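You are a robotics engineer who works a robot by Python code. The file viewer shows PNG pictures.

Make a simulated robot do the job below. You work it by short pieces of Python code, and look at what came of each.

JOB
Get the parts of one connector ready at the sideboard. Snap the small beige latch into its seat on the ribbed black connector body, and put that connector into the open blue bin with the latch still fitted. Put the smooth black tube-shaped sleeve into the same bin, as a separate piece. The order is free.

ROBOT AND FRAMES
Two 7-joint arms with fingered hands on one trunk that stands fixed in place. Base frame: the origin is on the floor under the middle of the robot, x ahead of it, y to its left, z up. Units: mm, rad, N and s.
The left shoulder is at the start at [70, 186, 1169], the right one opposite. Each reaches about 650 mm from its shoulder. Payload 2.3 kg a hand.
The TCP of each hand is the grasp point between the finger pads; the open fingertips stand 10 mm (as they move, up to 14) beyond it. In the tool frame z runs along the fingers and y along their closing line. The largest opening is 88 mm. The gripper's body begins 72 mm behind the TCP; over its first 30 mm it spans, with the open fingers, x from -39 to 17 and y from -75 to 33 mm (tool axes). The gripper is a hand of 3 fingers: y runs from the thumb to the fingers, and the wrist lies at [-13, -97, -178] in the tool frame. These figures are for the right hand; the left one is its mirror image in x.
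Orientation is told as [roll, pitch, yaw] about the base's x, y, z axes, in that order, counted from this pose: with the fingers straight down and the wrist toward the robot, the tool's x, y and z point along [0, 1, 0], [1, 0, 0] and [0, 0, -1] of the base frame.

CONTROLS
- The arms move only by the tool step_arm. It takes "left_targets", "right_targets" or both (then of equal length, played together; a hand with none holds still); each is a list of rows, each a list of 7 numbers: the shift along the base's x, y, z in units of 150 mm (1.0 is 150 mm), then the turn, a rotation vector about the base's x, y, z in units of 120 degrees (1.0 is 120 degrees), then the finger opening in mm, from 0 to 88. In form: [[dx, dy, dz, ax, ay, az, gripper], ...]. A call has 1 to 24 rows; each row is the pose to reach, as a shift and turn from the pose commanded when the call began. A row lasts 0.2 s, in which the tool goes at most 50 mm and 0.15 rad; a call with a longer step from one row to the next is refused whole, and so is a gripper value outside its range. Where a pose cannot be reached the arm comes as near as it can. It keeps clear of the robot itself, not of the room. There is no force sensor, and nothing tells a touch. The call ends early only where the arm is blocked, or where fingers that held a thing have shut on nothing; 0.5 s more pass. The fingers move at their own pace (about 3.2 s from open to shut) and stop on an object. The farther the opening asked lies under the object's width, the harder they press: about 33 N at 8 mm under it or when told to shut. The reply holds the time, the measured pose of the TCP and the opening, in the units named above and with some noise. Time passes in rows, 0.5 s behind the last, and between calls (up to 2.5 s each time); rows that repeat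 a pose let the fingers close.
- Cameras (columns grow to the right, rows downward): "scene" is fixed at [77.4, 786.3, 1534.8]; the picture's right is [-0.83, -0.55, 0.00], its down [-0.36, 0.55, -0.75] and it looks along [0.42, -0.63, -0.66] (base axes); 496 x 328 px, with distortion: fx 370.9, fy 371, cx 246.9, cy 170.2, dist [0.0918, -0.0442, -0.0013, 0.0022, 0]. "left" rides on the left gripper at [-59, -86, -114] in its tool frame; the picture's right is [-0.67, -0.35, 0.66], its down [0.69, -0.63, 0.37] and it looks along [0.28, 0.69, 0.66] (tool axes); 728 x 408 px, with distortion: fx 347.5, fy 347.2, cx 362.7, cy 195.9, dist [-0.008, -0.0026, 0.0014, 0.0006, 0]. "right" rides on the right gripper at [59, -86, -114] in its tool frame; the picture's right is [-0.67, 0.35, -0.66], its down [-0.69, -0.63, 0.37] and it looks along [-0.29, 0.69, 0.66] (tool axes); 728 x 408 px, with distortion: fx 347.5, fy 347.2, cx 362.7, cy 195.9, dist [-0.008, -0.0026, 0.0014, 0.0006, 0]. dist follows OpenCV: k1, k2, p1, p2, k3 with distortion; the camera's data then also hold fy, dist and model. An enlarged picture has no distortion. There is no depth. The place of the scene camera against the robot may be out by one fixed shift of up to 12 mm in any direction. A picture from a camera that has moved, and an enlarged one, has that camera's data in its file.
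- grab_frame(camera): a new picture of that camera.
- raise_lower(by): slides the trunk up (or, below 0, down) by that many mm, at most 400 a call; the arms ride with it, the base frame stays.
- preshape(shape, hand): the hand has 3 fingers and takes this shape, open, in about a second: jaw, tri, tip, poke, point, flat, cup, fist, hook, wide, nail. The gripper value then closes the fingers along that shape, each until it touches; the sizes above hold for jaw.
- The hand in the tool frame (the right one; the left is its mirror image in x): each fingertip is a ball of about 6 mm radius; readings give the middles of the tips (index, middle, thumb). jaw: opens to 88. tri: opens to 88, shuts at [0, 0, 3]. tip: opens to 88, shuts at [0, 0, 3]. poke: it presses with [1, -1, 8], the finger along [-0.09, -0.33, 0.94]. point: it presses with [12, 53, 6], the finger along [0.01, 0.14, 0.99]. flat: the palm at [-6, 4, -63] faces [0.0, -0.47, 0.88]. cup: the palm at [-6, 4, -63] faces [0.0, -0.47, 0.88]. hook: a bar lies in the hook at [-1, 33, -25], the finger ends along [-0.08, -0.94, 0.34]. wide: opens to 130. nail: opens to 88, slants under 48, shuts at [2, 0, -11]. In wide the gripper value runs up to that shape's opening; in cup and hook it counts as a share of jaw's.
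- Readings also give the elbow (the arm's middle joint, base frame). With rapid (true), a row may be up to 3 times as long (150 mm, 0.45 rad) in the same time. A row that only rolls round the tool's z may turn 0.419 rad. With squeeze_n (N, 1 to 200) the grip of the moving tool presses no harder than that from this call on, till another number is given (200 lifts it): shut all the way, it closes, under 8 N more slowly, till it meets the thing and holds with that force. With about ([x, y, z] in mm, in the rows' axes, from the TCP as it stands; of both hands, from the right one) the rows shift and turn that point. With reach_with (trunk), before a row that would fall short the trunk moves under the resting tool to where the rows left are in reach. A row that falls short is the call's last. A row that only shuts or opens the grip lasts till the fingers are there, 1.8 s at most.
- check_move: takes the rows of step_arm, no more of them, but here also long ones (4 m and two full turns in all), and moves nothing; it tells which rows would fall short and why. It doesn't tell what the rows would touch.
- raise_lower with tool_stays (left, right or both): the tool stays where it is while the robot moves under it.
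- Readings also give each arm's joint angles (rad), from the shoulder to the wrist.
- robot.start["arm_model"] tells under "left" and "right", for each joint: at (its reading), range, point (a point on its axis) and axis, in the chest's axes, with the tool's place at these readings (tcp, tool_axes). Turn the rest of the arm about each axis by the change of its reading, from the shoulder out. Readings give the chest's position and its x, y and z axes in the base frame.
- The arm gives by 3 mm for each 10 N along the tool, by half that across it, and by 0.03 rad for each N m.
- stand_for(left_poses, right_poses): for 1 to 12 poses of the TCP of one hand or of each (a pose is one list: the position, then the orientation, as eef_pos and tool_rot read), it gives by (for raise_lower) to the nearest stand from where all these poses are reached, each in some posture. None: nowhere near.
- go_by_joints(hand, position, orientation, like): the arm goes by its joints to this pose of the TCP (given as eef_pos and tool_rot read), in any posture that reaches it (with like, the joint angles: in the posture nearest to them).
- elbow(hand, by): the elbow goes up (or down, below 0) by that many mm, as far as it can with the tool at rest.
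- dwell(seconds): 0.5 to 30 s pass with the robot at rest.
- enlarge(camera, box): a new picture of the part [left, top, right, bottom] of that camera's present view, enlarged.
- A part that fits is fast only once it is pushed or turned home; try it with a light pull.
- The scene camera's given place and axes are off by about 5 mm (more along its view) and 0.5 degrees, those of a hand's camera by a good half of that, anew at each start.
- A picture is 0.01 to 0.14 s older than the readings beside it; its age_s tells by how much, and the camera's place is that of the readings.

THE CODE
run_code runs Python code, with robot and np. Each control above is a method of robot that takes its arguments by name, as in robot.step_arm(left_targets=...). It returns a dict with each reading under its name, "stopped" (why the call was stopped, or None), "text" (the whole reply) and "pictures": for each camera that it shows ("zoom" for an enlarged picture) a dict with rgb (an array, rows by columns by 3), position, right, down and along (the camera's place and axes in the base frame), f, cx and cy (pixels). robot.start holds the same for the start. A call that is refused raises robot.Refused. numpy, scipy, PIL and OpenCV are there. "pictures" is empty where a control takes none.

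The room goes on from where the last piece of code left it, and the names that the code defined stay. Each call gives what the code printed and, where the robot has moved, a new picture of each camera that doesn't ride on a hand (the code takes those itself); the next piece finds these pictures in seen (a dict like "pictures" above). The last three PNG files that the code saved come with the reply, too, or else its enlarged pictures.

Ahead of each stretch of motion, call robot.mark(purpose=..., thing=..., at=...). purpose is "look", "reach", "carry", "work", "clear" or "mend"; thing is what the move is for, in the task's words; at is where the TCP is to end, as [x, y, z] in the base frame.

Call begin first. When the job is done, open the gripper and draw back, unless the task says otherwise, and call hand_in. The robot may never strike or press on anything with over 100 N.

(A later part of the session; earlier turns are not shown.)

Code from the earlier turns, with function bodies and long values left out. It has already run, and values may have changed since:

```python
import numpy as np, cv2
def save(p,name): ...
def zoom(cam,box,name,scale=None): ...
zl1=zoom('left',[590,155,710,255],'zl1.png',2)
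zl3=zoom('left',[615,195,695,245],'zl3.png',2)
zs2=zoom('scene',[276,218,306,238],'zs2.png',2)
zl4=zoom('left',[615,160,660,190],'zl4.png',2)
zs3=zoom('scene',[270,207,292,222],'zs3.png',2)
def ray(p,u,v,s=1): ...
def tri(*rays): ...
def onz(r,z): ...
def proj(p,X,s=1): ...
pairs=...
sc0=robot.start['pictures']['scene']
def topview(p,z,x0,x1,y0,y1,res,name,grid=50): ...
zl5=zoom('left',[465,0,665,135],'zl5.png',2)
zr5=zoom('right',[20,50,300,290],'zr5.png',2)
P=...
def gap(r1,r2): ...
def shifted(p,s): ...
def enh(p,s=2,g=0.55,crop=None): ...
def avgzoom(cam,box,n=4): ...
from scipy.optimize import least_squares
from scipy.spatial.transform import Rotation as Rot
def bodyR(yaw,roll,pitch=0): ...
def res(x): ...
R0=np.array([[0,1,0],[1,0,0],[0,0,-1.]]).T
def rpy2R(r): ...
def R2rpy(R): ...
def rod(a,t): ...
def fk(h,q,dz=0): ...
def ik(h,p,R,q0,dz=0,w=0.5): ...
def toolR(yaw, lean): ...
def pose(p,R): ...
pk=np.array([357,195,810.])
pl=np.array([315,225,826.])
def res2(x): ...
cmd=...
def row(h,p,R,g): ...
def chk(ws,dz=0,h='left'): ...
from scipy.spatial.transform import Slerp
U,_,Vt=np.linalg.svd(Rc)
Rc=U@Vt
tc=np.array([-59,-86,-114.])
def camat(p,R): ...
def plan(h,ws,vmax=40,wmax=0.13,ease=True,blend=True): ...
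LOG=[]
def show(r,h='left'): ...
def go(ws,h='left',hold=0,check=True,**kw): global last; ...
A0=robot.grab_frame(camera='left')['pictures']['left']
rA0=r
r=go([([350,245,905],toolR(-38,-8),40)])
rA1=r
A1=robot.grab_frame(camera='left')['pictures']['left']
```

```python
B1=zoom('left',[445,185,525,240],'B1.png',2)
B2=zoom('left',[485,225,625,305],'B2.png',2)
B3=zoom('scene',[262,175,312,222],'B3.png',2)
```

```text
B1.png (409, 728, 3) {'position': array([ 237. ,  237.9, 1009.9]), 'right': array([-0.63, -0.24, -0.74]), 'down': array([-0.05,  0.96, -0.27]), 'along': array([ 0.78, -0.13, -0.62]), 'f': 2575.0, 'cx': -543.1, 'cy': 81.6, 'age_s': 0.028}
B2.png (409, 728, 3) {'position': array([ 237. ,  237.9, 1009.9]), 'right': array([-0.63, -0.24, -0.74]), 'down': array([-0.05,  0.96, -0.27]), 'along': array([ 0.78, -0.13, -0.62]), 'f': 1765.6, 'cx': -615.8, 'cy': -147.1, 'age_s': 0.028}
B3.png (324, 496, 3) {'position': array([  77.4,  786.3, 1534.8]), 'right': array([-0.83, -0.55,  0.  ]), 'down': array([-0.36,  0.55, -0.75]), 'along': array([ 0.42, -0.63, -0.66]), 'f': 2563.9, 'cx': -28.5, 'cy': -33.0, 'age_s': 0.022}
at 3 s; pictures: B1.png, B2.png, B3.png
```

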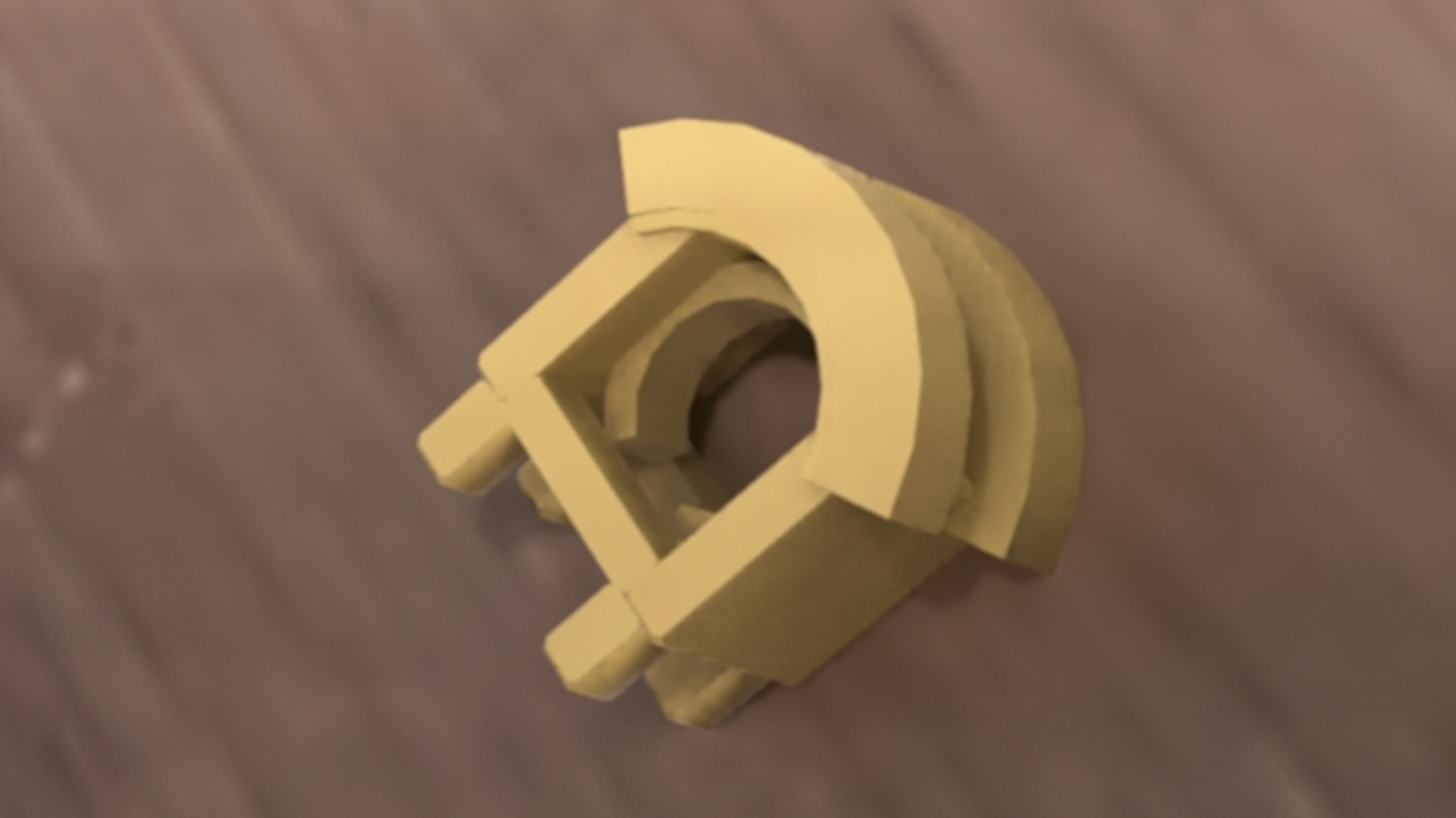

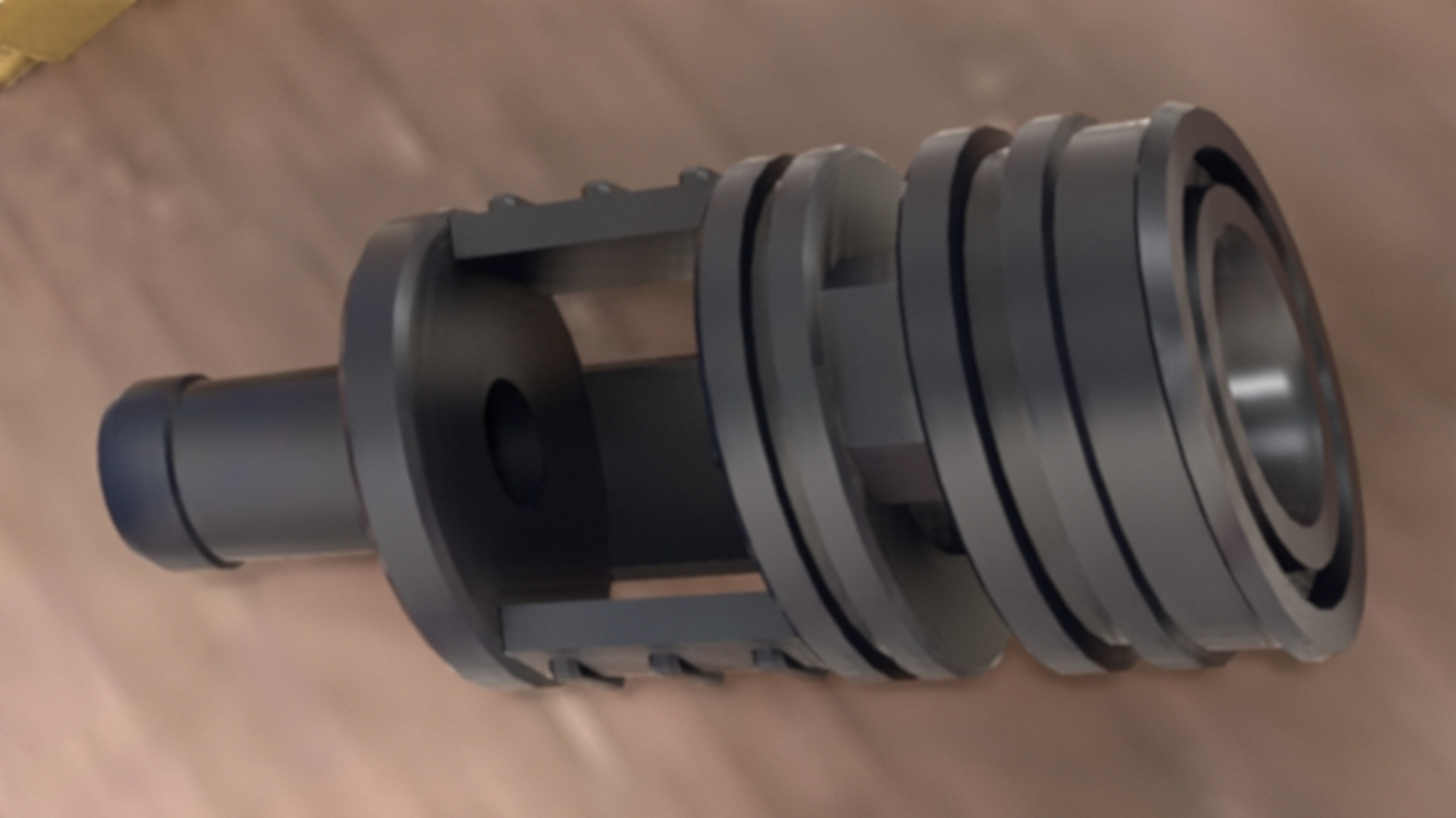

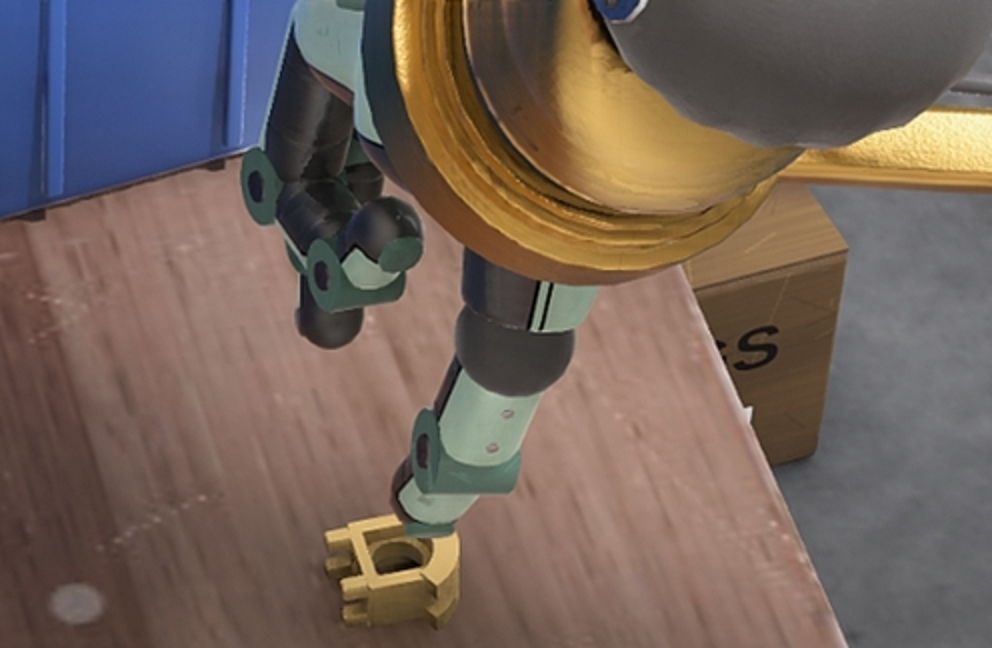

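```python
B4=zoom('left',[300,190,480,355],'B4.png',2)
B5=zoom('left',[290,40,450,190],'B5.png',2)
B6=zoom('left',[530,365,610,408],'B6.png',1)
```

```text
B4.png (409, 728, 3) {'position': array([ 237. ,  237.9, 1009.9]), 'right': array([-0.63, -0.24, -0.74]), 'down': array([-0.05,  0.96, -0.27]), 'along': array([ 0.78, -0.13, -0.62]), 'f': 859.6, 'cx': 296.4, 'cy': 14.6, 'age_s': 0.028}
B5.png (409, 728, 3) {'position': array([ 237. ,  237.9, 1009.9]), 'right': array([-0.63, -0.24, -0.74]), 'down': array([-0.05,  0.96, -0.27]), 'along': array([ 0.78, -0.13, -0.62]), 'f': 941.9, 'cx': 344.3, 'cy': 424.7, 'age_s': 0.028}
B6.png (409, 728, 3) {'position': array([ 237. ,  237.9, 1009.9]), 'right': array([-0.63, -0.24, -0.74]), 'down': array([-0.05,  0.96, -0.27]), 'along': array([ 0.78, -0.13, -0.62]), 'f': 3118.5, 'cx': -1504.1, 'cy': -1512.9, 'age_s': 0.028}
at 3 s; pictures: B4.png, B5.png, B6.png
```

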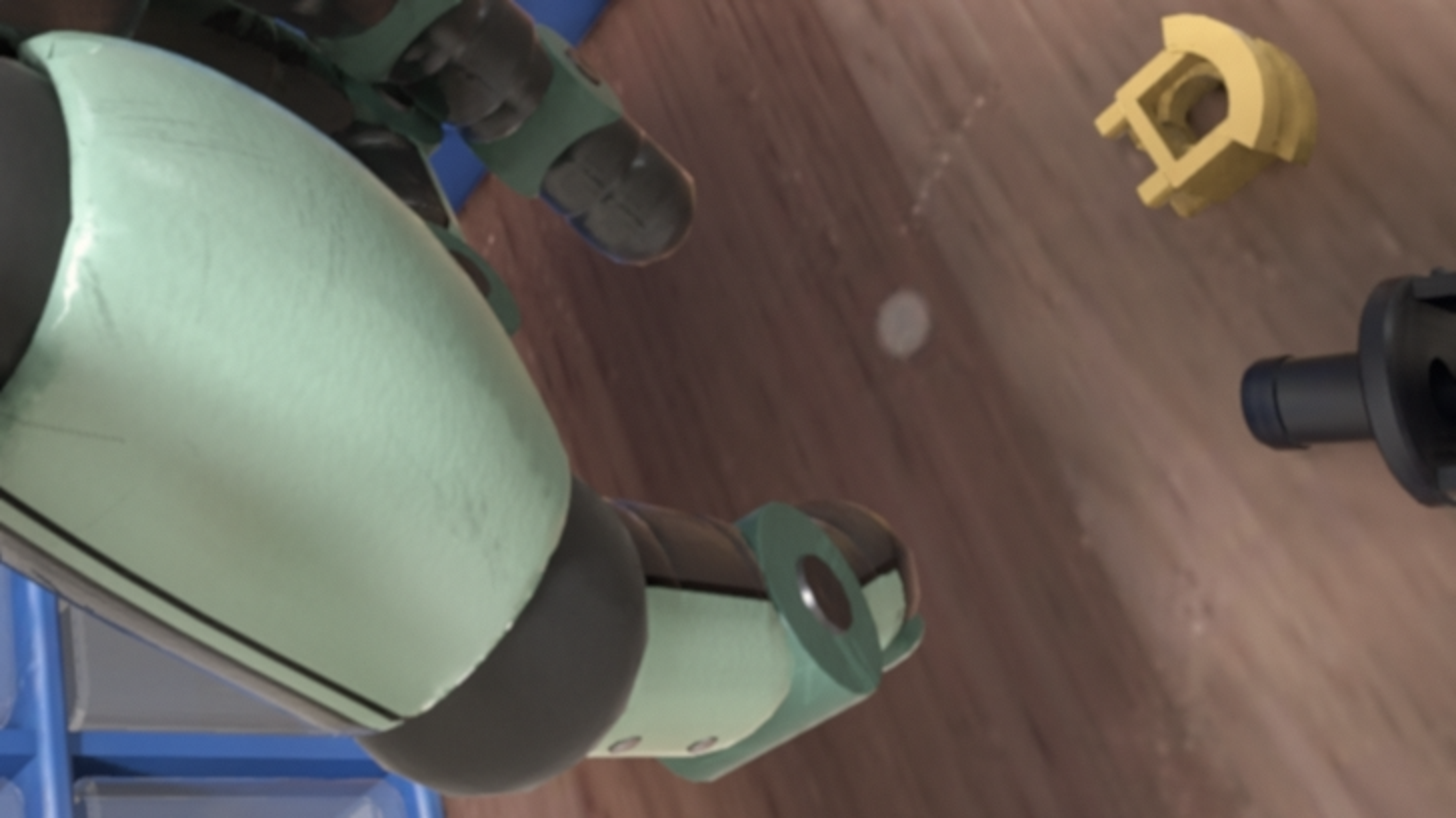

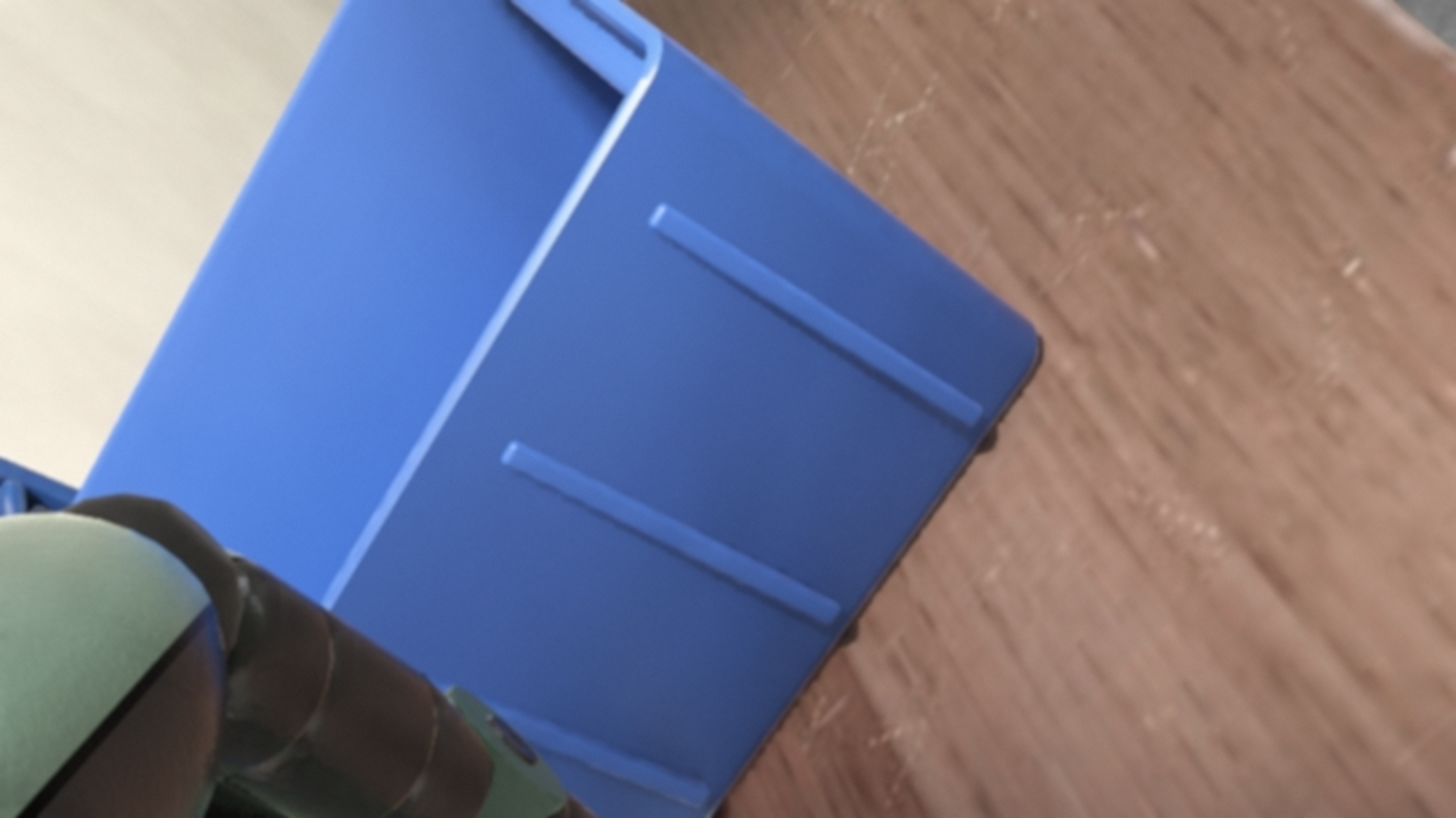

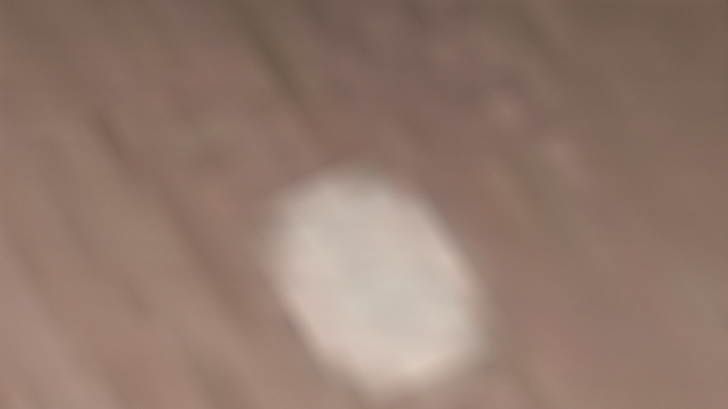

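```python
OBS=[] # (name, station, pic, u,v, scale, sigma_px)
def ob(n,st,p,u,v,s=2,sg=2.): OBS.append((n,st,p,u,v,s,sg))
for n,a,b,c in [('tipF',(805,166),(477,213),(619,130)),('tipN',(812,668),(551,414),(888,517)),('tipNb',(874,780),(552,516),(1053,573)),('inF',(516,331),(381,293),(538,375)),('inN',(522,567),(416,391),(660,559)),('tipN3',(857,752),(551,486),(1005,557))]:
    ob(n,'L0',zl4,*a);ob(n,'S',zs3,*b);ob(n,'L1',B1,*c)
for n,a,b,c in [('wfi',(612,203),(635,322),(456,259)),('wfo',(630,172),(640,292),(451,211)),('wni',(447,432),None,(502,606)),('wno',(425,461),(555,607),(505,651))]:
    ob(n,'L0',zl3,*a,2,3);ob(n,'L1',B2,*c,2,3)
    if b: ob(n,'S',zs2,*b,3,6)
ob('spot','L0',zl1,146,185);ob('spot','L1',B4,903,323);ob('spot','S',B3,77,604)
for k in ['rib1 top','rib2 top','rib3 top','rib4 top']:
    for st,a in zip(['L0','R0','S'],P[k]): ob(k,st,*a)
ob('rib4 top','L1',B5,658,215);ob('rib3 top','L1',B5,510,453)
ob('lowfront','L0',zl5,293,393,2,4);ob('lowfront','R0',zr5,638,166,2,4)
for k in ['sleeve hole a','clip']:
    ob(k,'L0',*pairs[k][0],2,3); ob(k,'S',*pairs[k][1],2,3)
ST={'L0':left0,'L1':A1}
TIP=[('L1',np.array(rA1['left_fingertips'][0]),[('L1',B4,635,207,2),('S',B3,329,316,2)]),('L1',np.array(rA1['left_fingertips'][2]),[('L1',B4,843,575,2),('S',B3,427,497,2)])]
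def axes(p): return np.c_[p['right'],p['down'],p['along']]
def toolof(p):
    U,_,Vt=np.linalg.svd(axes(p)@Rc.T); R=U@Vt; return p['position']-R@tc,R
for p,r in [(left0,robot.start),(A0,rA0),(A1,rA1)]:
    t,R=toolof(p); print(t,R2rpy(R)*1000,r['left_eef_pos'],r['left_tool_rot'])
def solve(verbose=True):
    global CAL,PT
    names=sorted({o[0] for o in OBS}); sts=sorted(ST)
    X0=np.array([tri(*[ray(o[2],o[3],o[4],o[5]) for o in OBS if o[0]==n])[0] for n in names])
    rays=[ray(o[2],o[3],o[4],o[5]) for o in OBS]; TL={s:toolof(ST[s]) for s in sts}
    def unpack(x):
        T={}; tools={}
        for s,v,c in [('S',x[6:12],sc0['position']),('R0',x[12:18],right0['position'])]: T[s]=(Rot.from_rotvec(v[3:]).as_matrix(),c+v[:3])
        for i,s in enumerate(sts):
            t,R=TL[s]; v=x[18+6*i:24+6*i]; R2=Rot.from_rotvec(v[3:]).as_matrix()@R; t2=t+v[:3]; tools[s]=(t2,R2)
            T[s]=(R2@Rot.from_rotvec(x[3:6]).as_matrix()@R.T,t2+R2@(tc+x[:3]))
        return T,tools,dict(zip(names,x[18+6*len(sts):].reshape(-1,3)))
    def f(x):
        T,tools,X=unpack(x); out=[x[:3]/2,x[3:6]/.005,x[6:9]/7,x[9:12]/.009,x[12:15]/2.5,x[15:18]/.006]
        for i in range(len(sts)): out+=[x[18+6*i:21+6*i]/.4,x[21+6*i:24+6*i]/.0015]
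        for o,(_,d) in zip(OBS,rays):
            M,c=T[o[1]]; v=X[o[0]]-c; out.append(np.cross(v/np.linalg.norm(v),M@d)*o[2]['f']*o[5]/o[6])
        for s,tp,L in TIP:
            W=tools[s][0]+tools[s][1]@tp
            for st,p,u,v,sc in L:
                M,c=T[st]; out.append(np.cross(W-c,M@ray(p,u,v,sc)[1])/.5)
        return np.concatenate(out)
    r=least_squares(f,np.r_[np.zeros(18+6*len(sts)),X0.ravel()],x_scale='jac')
    T,tools,PT=unpack(r.x); CAL=dict(x=r.x,T=T,tools=tools)
    sd=np.sqrt(np.diag(np.linalg.inv(r.jac.T@r.jac)))
    print('handeye',r.x[:3],r.x[3:6]*1000,'sd',sd[:3],'scene',r.x[6:9],r.x[9:12]*1000,'cost',2*r.cost)
    for i,s in enumerate(sts): print(s,r.x[18+6*i:21+6*i],r.x[21+6*i:24+6*i]*1000)
    e=np.linalg.norm(r.fun[18+6*len(sts):].reshape(-1,3),axis=1)
    print([(o[0],o[1],round(v,1)) for o,v in zip(OBS,e) if v>2],'tips',e[len(OBS):])
    if verbose:
        for n,s in zip(names,sd[18+6*len(sts):].reshape(-1,3)): print(n,PT[n],s)
solve()
```

```text
[ 266.8  369.2 1158.4] [0. 0. 0.] [266.4, 369.5, 1155.9] [0.001, -0.001, 0.001]
[ 266.51  369.25 1158.06] [-1.1   0.87 -0.24] [266.1, 369.5, 1155.6] [-0.001, 0.001, 0.001]
[350.49 243.03 905.18] [ 136.48   -2.25 -663.73] [350.3, 243.6, 905.4] [0.136, 0.001, -0.666]
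handeye [ 1.6   0.17 -4.62] [-6.42  0.72  3.64] sd [0.67 0.65 0.86] scene [-4.04  3.46  3.22] [ 2.22 -2.91 -1.67] cost 38.057070473958014
L0 [ 0.15 -0.03 -0.01] [-0.17 -0.42  0.45]
L1 [-0.16  0.04 -0.01] [ 0.04  0.07 -0.23]
[] tips [2.99 0.21 3.41 0.27]
clip [492.48 512.78 810.22] [1.69 1.06 1.79]
inF [374.46 197.29 812.79] [0.85 0.67 1.08]
inN [366.45 205.12 812.75] [0.83 0.65 1.05]
lowfront [630.73 183.44 852.07] [3.58 1.54 3.74]
rib1 top [520.72 214.73 879.49] [1.24 0.96 1.37]
rib2 top [498.02 181.68 879.23] [1.16 0.96 1.35]
rib3 top [474.78 149.09 879.54] [1.07 0.88 1.08]
rib4 top [451.9  115.99 879.62] [1.04 0.93 1.11]
sleeve hole a [444.98 486.92 835.51] [1.42 0.92 1.56]
spot [415.31 233.64 801.33] [1.01 0.72 1.24]
tipF [371.7  185.93 814.32] [0.87 0.7  1.11]
tipN [355.05 202.49 814.49] [0.82 0.65 1.06]
tipN3 [354.63 202.1  805.35] [0.84 0.67 1.12]
tipNb [354.58 201.81 801.39] [0.86 0.68 1.15]
wfi [329.45 218.64 819.11] [0.79 0.64 1.13]
wfo [330.56 216.05 818.31] [0.8  0.65 1.15]
wni [323.91 236.42 819.3 ] [1.01 0.61 1.92]
wno [323.37 238.68 819.33] [0.77 0.6  1.06]
at 3 s; pictures: none, as the robot has not moved
```

```python
Lc=(PT['tipF']+PT['tipN'])/2-[0,0,6.5]; wv=PT['tipF']-PT['tipN']; yawL=np.degrees(np.arctan2(wv[1],wv[0])); print(Lc,yawL)
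Rp=toolR(-44.8,-60)
pre=Lc-Rp[:,2]*(3+14)+[0,0,4]
r=go([([352,197,846],toolR(-44.8,-40),40),(pre,Rp,40)],vmax=25); rA2=r
A2=robot.grab_frame(camera='left')['pictures']['left']; save(A2,'A2.png'); print(toolof(A2)[0])
C1=zoom('left',[330,205,490,325],'C1.png',2)
C2=zoom('scene',[266,200,302,226],'C2.png',2)
```

```text
[363.38 194.21 807.9 ] -44.84155216213592
9 rows; cmd [353.   183.76 820.4 ] [1.047, -0.0, -0.782]
stopped: None | pos [353.1, 181.3, 822.1] rot [1.046, 0.0, -0.779] gap 40.1 
 tips [[0.7, 25.8, 2.8], [8.5, -3.0, -40.0], [0.0, -26.6, 1.7]] 
 q [1.384, -0.211, 0.044, 2.035, 0.293, 1.808, -1.131] elbow [285.2, 135.8, 1104.4] chest [6.5, 0.7, 1169.0]
[352.44 180.84 823.54]
C1.png (409, 728, 3) {'position': array([201.1, 150.3, 829.6]), 'right': array([-0.09,  0.41, -0.91]), 'down': array([0.02, 0.91, 0.41]), 'along': array([ 1.  ,  0.02, -0.08]), 'f': 1182.8, 'cx': 202.9, 'cy': -31.0, 'age_s': 0.018}
C2.png (324, 496, 3) {'position': array([  77.4,  786.3, 1534.8]), 'right': array([-0.83, -0.55,  0.  ]), 'down': array([-0.36,  0.55, -0.75]), 'along': array([ 0.42, -0.63, -0.66]), 'f': 4626.3, 'cx': -213.0, 'cy': -370.4, 'age_s': 0.045}
at 6 s; pictures: scene, A2.png, C1.png, C2.png
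```

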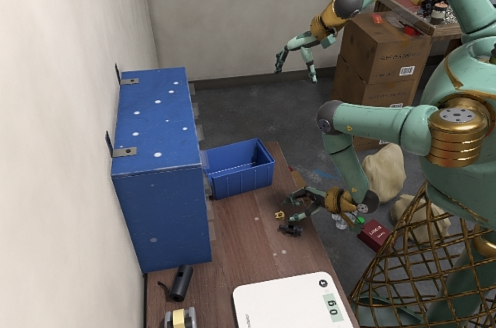

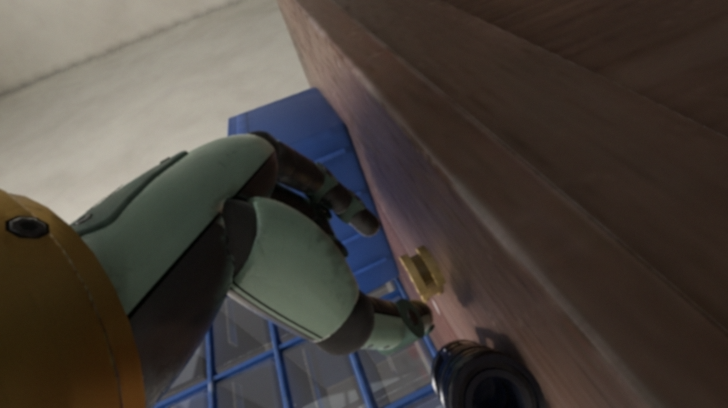

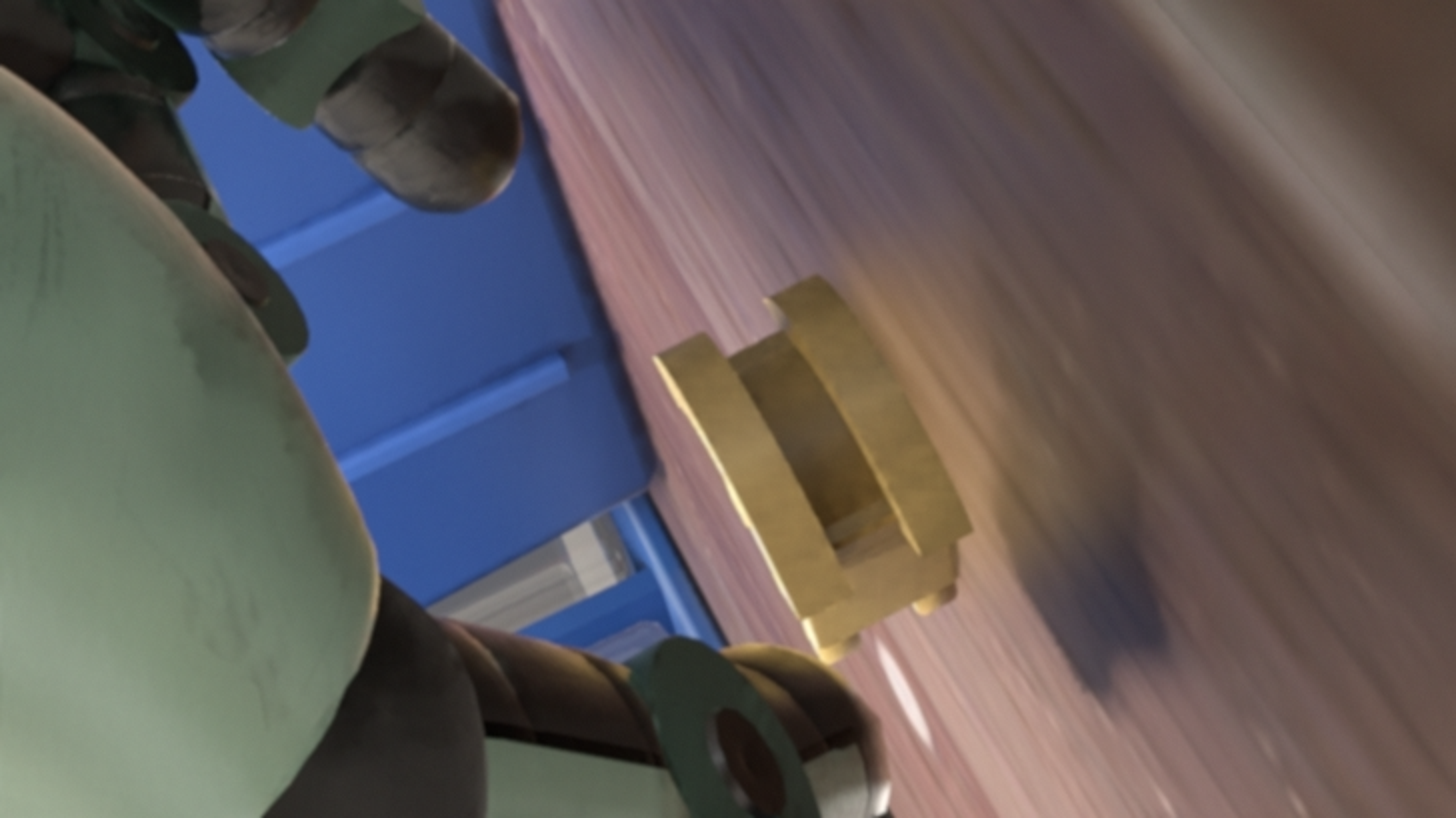

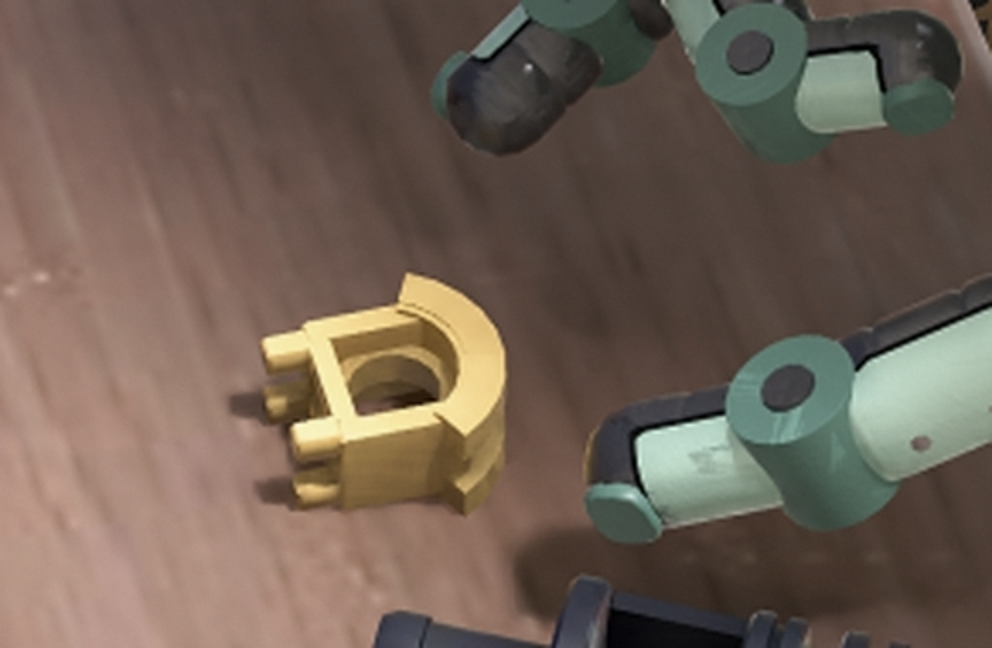

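```python
ST['L2']=A2
for n,uv in {'tipF':(655,357),'tipN':(805,620),'tipN3':(920,555),'tipNb':(972,531),'spot':(904,693)}.items(): ob(n,'L2',C1,*uv)
TIP+=[('L2',np.array(rA2['left_fingertips'][0]),[('L2',C1,446,136,2),('S',C2,499,103,2)]),('L2',np.array(rA2['left_fingertips'][2]),[('L2',C1,780,752,2),('S',C2,645,468,2)])]
solve()
def cray(st,p,u,v,s=2):
    M,c=CAL['T'][st]; return c,M@ray(p,u,v,s)[1]
Lc=(PT['tipF']+PT['tipN'])/2+(PT['tipNb']-PT['tipN'])/2
for s,tp,L in TIP:
    x,e=tri(*[cray(*l) for l in L]); t,R=CAL['tools'][s]; print(x,e,R.T@(x-t),tp)
t,R=CAL['tools']['L2']; print(Lc,t,R.T@(Lc-t), R.T@(PT['tipF']-PT['tipN']))
print(fk('left',rA2['left_joint angles'])[0],fk('left',rA1['left_joint angles'])[0],rA2['chest axes'])
print(toolof(robot.grab_frame(camera='left')['pictures']['left'])[0])
```

```text
handeye [ 1.99  0.36 -5.48] [-5.63 -0.9   3.  ] sd [0.56 0.54 0.68] scene [-4.79  4.71  2.19] [-0.46 -3.19 -0.69] cost 55.66843243172897
L0 [ 0.17 -0.04 -0.05] [-0.25 -0.34  0.68]
L1 [-0.27 -0.22  0.11] [-0.19  0.27 -0.2 ]
L2 [ 0.09  0.26 -0.08] [ 0.13 -0.12 -0.38]
[] tips [3.59 0.41 2.98 0.59 0.78 0.76 1.69 1.97]
clip [492.05 512.61 810.44] [1.41 0.94 1.54]
inF [374.4  197.02 813.59] [0.46 0.4  0.53]
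inN [366.39 204.84 813.54] [0.46 0.4  0.52]
lowfront [630.78 183.44 852.64] [3.45 1.39 3.65]
rib1 top [520.74 214.65 880.1 ] [0.99 0.8  1.2 ]
rib2 top [498.05 181.59 879.94] [0.91 0.78 1.15]
rib3 top [474.83 148.98 880.28] [0.81 0.68 0.81]
rib4 top [451.97 115.88 880.46] [0.8  0.72 0.83]
sleeve hole a [444.63 486.77 835.76] [1.21 0.81 1.38]
spot [415.19 233.42 802.02] [0.56 0.46 0.5 ]
tipF [371.64 185.67 815.15] [0.44 0.4  0.44]
tipN [355.08 202.17 815.06] [0.43 0.38 0.43]
tipN3 [354.61 201.74 806.09] [0.44 0.39 0.44]
tipNb [354.46 201.55 802.3 ] [0.44 0.39 0.44]
wfi [329.4  218.34 819.87] [0.51 0.43 0.77]
wfo [330.51 215.75 819.08] [0.51 0.43 0.77]
wni [323.8  236.13 820.18] [0.8  0.42 1.72]
wno [323.3  238.39 820.06] [0.5  0.41 0.72]
[366.84 230.54 903.81] [0.05, 0.05] [ 0.36 20.65  1.59] [-0.7 22.2  3.4]
[332.41 256.82 902.24] [0.13, 0.13] [ -0.35 -22.67   2.98] [  0.4 -24.    2.1]
[372.69 164.72 822.34] [0.2, 0.2] [ 0.29 25.85  2.79] [ 0.7 25.8  2.8]
[334.92 201.56 821.9 ] [0.0, 0.0] [ -0.26 -26.91   2.61] [  0.  -26.6   1.7]
[363.05 193.61 808.73] [352.53 181.1  823.46] [-4.58 -1.35 21.48] [ 0.03 23.38 -0.08]
[348.47 181.97 824.54] [345.32 242.77 906.48] [[1.0, 0.0, -0.0046], [0.0, 1.0, -0.0006], [0.0046, 0.0006, 1.0]]
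[352.44 180.84 823.54]
at 6 s; pictures: none, as the robot has not moved
```

```python
TIP=TIP[2:]
tgt=cmd['left'][0]+[8.5,9.8,-12.8]
r=go([(cmd['left'][0]*0.5+tgt*0.5,Rp,32),(tgt,Rp,32)],vmax=7,hold=1); rA3=r
A3=robot.grab_frame(camera='left')['pictures']['left']; print(toolof(A3)[0],toolof(A3)[0]-toolof(A2)[0])
D1=zoom('left',[335,225,435,300],'D1.png',2)
D2=zoom('scene',[266,200,302,226],'D2.png',2)
```

```text
5 rows; cmd [361.5  193.56 807.6 ] [1.047, 0.0, -0.782]
stopped: None | pos [361.5, 191.3, 808.0] rot [1.046, 0.0, -0.779] gap 31.7 
 tips [[-0.9, 22.0, 2.9], [7.2, -2.7, -40.2], [0.1, -22.3, 1.4]] 
 q [1.347, -0.188, -0.002, 1.953, 0.257, 1.758, -1.121] elbow [283.9, 145.2, 1095.0] chest [6.5, 0.7, 1169.0]
[359.97 191.83 810.64] [  7.53  10.99 -12.9 ]
D1.png (409, 728, 3) {'position': array([208.6, 161.4, 816.4]), 'right': array([-0.08,  0.41, -0.91]), 'down': array([0.02, 0.91, 0.41]), 'along': array([ 1.  ,  0.02, -0.08]), 'f': 1893.4, 'cx': 242.6, 'cy': -158.7, 'age_s': 0.015}
D2.png (324, 496, 3) {'position': array([  77.4,  786.3, 1534.8]), 'right': array([-0.83, -0.55,  0.  ]), 'down': array([-0.36,  0.55, -0.75]), 'along': array([ 0.42, -0.63, -0.66]), 'f': 4626.3, 'cx': -213.0, 'cy': -370.4, 'age_s': 0.042}
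at 8 s; pictures: scene, D1.png, D2.png
```

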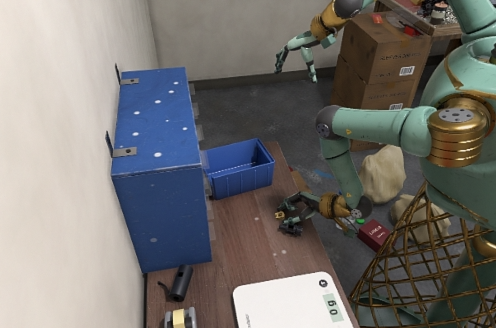

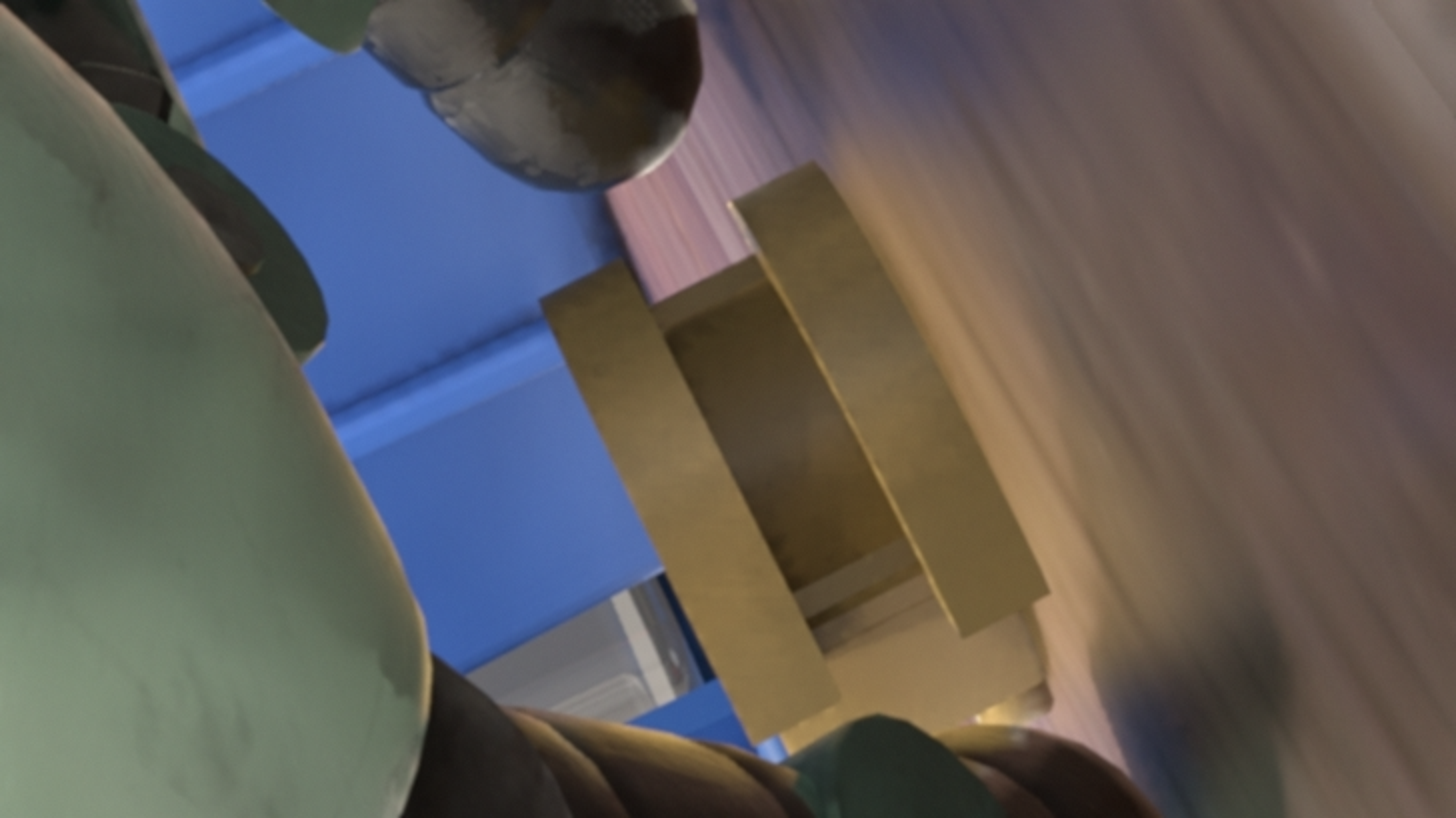

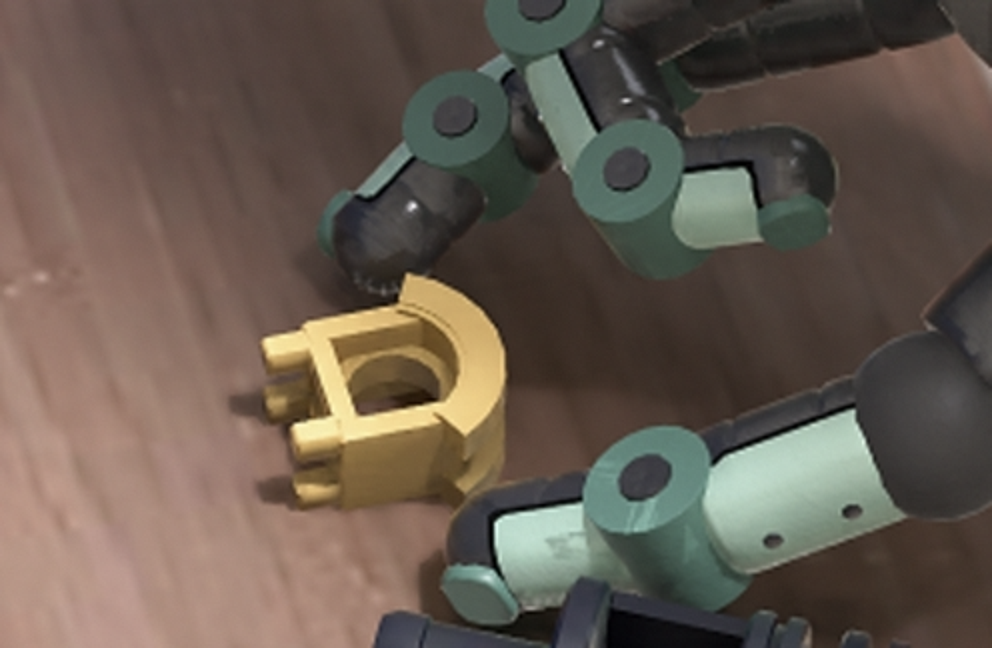

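```python
ST['L3']=A3
for n,uv in {'tipF':(540,301),'tipN':(752,744),'tipN3':(961,638),'tipNb':(1050,593)}.items(): ob(n,'L3',D1,*uv)
solve(False)
Lc=(PT['tipF']+PT['tipN'])/2+(PT['tipNb']-PT['tipN'])/2
F=np.array([[.7046,.7096,0],[.7096,-.7046,0],[0,0,1]])
for L,tp in [([('L3',D1,578,68,2),('S',D2,387,241,2)],rA3['left_fingertips'][0]),([('L3',D1,1005,893,2),('S',D2,505,549,2)],rA3['left_fingertips'][2])]:
    x,e=tri(*[cray(*l) for l in L]); t,R=CAL['tools']['L3']; print(F@(x-Lc),e,F@(t+R@np.array(tp)-Lc))
```

```text
handeye [ 2.34  1.02 -5.35] [-4.72 -2.23  1.82] sd [0.58 0.59 0.72] scene [-3.9   1.82  4.07] [ 1.86 -0.42  1.55] cost 40.647201081322144
L0 [ 0.13 -0.1  -0.09] [-0.1  -0.07  0.37]
L1 [-0.46 -0.15  0.16] [-0.44  0.1  -0.54]
L2 [-0.06  0.58  0.3 ] [ 0.19 -0.04 -0.24]
L3 [ 0.37 -0.33 -0.39] [-0.18  0.09  0.17]
[] tips [0.85 0.38 1.13 1.32]
[-0.51 21.74  0.45] [0.07, 0.07] [-1.34 21.73 -1.15]
[ -1.09 -22.4    0.43] [0.09, 0.09] [ -2.16 -22.58   0.31]
at 8 s; pictures: none, as the robot has not moved
```

```python
r=go([(cmd['left'][0],Rp,0)],squeeze_n=7); rA4=r
A4=robot.grab_frame(camera='left')['pictures']['left']; print(toolof(A4)[0])
E1=zoom('left',[335,225,435,300],'E1.png',2)
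E2=zoom('scene',[266,200,302,226],'E2.png',2)
```

```text
1 rows; cmd [361.5  193.56 807.6 ] [1.047, 0.0, -0.782]
stopped: None | pos [361.5, 191.2, 808.1] rot [1.046, 0.0, -0.779] gap 0.0 
 tips [[-1.8, 1.8, 2.3], [7.4, -3.0, -42.3], [1.0, -6.1, 1.7]] 
 q [1.347, -0.188, -0.002, 1.953, 0.257, 1.758, -1.121] elbow [283.9, 145.2, 1095.0] chest [6.5, 0.8, 1169.0]
[359.98 191.82 810.75]
E1.png (409, 728, 3) {'position': array([208.6, 161.4, 816.5]), 'right': array([-0.08,  0.41, -0.91]), 'down': array([0.02, 0.91, 0.41]), 'along': array([ 1.  ,  0.02, -0.08]), 'f': 1893.4, 'cx': 242.6, 'cy': -158.7, 'age_s': 0.02}
E2.png (324, 496, 3) {'position': array([  77.4,  786.3, 1534.8]), 'right': array([-0.83, -0.55,  0.  ]), 'down': array([-0.36,  0.55, -0.75]), 'along': array([ 0.42, -0.63, -0.66]), 'f': 4626.3, 'cx': -213.0, 'cy': -370.4, 'age_s': 0.046}
at 10 s; pictures: scene, E1.png, E2.png
```

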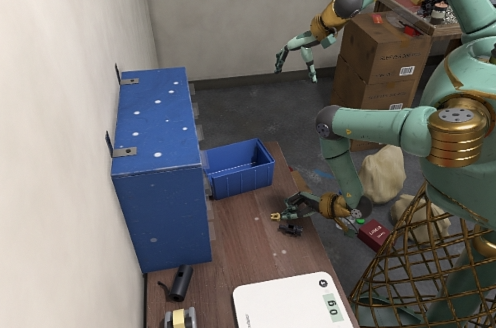

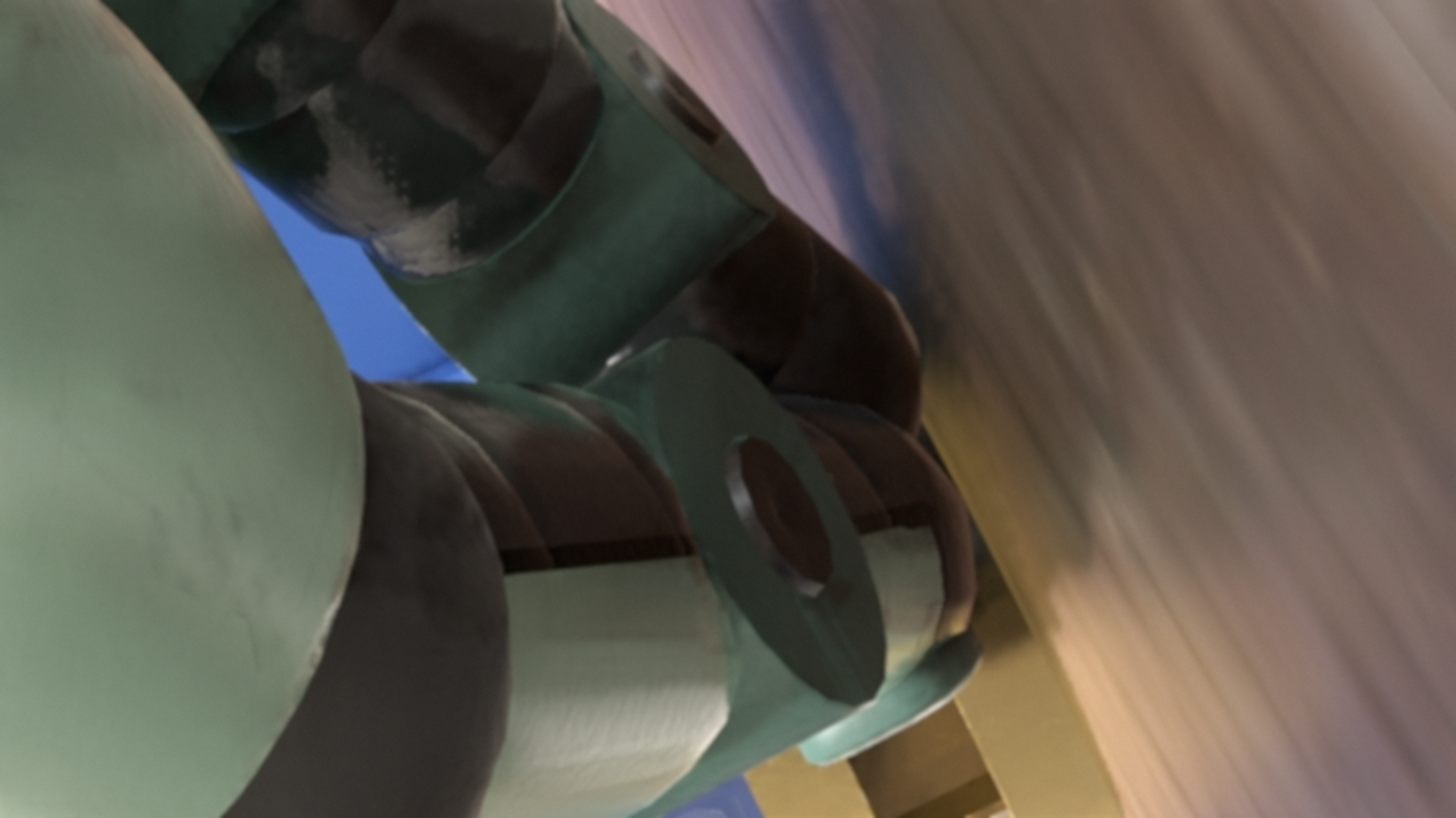

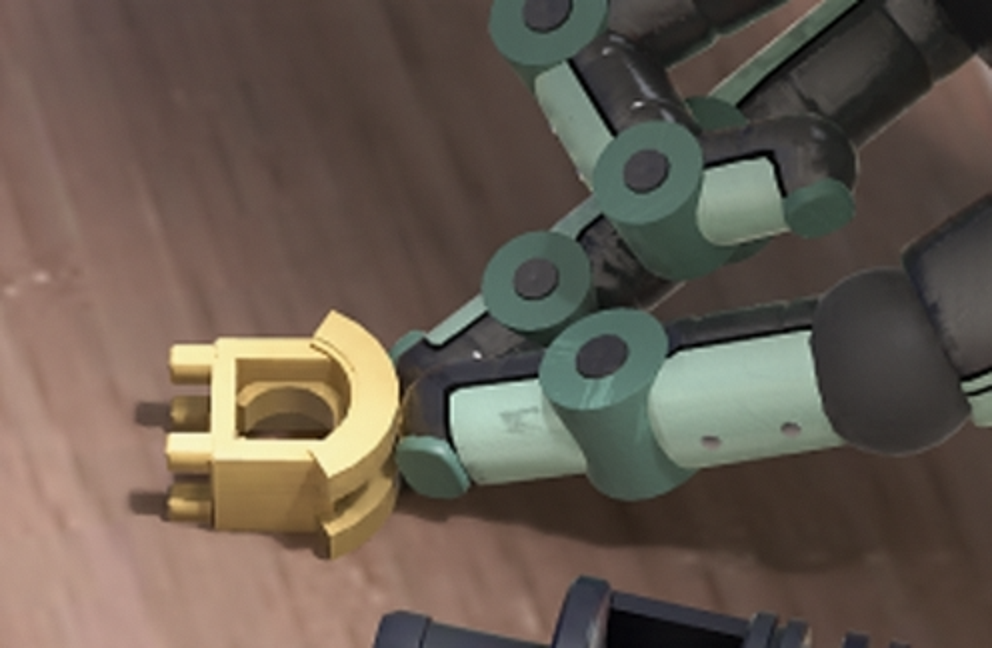

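```python
t,R=CAL['tools']['L3']
for nm,p,uv,xx in [('th32',D2,(645,476),8),('th0',E2,(602,355),8.5),('ix32',D2,(455,116),6),('ix0',E2,(535,279),5.5),('ixPIP32',D2,(541,3),15)]:
    o,d=cray('S',p,*uv); o=R.T@(o-t); d=R.T@d; print(nm,o+d*(xx-o[0])/d[0])
for nm,p,uv,xx in [('th0',E1,(780,513),-7.5),('ix0',E1,(678,95),-8.5)]:
    o,d=cray('L3',p,*uv); o=R.T@(o-t); d=R.T@d; print(nm,o+d*(xx-o[0])/d[0])
zt=PT['tipF'][2]
f_=onz(cray('S',E2,332,310),zt); n_=onz(cray('S',E2,329,477),zt); print(f_,n_,np.linalg.norm(f_-n_),np.degrees(np.arctan2(*(f_-n_)[[1,0]])),(f_+n_)/2)
f0=onz(cray('S',D2,407,273),zt); n0=onz(cray('S',D2,466,436),zt); print(f0,n0,np.degrees(np.arctan2(*(f0-n0)[[1,0]])),(f0+n0)/2,Lc)
a_=onz(cray('S',E2,215,460),zt-1.5)-onz(cray('S',E2,315,462),zt-0.8); print(np.degrees(np.arctan2(a_[1],a_[0])))
E3=zoom('left',[335,235,475,335],'E3.png',2)
```

```text
th32 [  8.   -28.26 -15.81]
th0 [  8.5  -12.06 -16.24]
ix32 [  6.    28.39 -10.05]
ix0 [  5.5    3.7  -11.81]
ixPIP32 [ 15.    28.59 -25.08]
th0 [ -7.5  -16.25 -17.24]
ix0 [ -8.5    6.06 -10.2 ]
[375.35 194.95 815.74] [363.9  215.22 815.74] 23.286084763022362 -60.533898927712755 [369.63 205.09 815.74]
[371.41 186.   815.74] [354.91 202.47 815.74] -44.9370173036048 [363.16 194.24 815.74] [362.95 193.73 809.25]
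28.71716861341448
E3.png (409, 728, 3) {'position': array([208.6, 161.4, 816.5]), 'right': array([-0.08,  0.41, -0.91]), 'down': array([0.02, 0.91, 0.41]), 'along': array([ 1.  ,  0.02, -0.08]), 'f': 1419.6, 'cx': 191.1, 'cy': -159.9, 'age_s': 0.02}
at 10 s; pictures: E3.png
```

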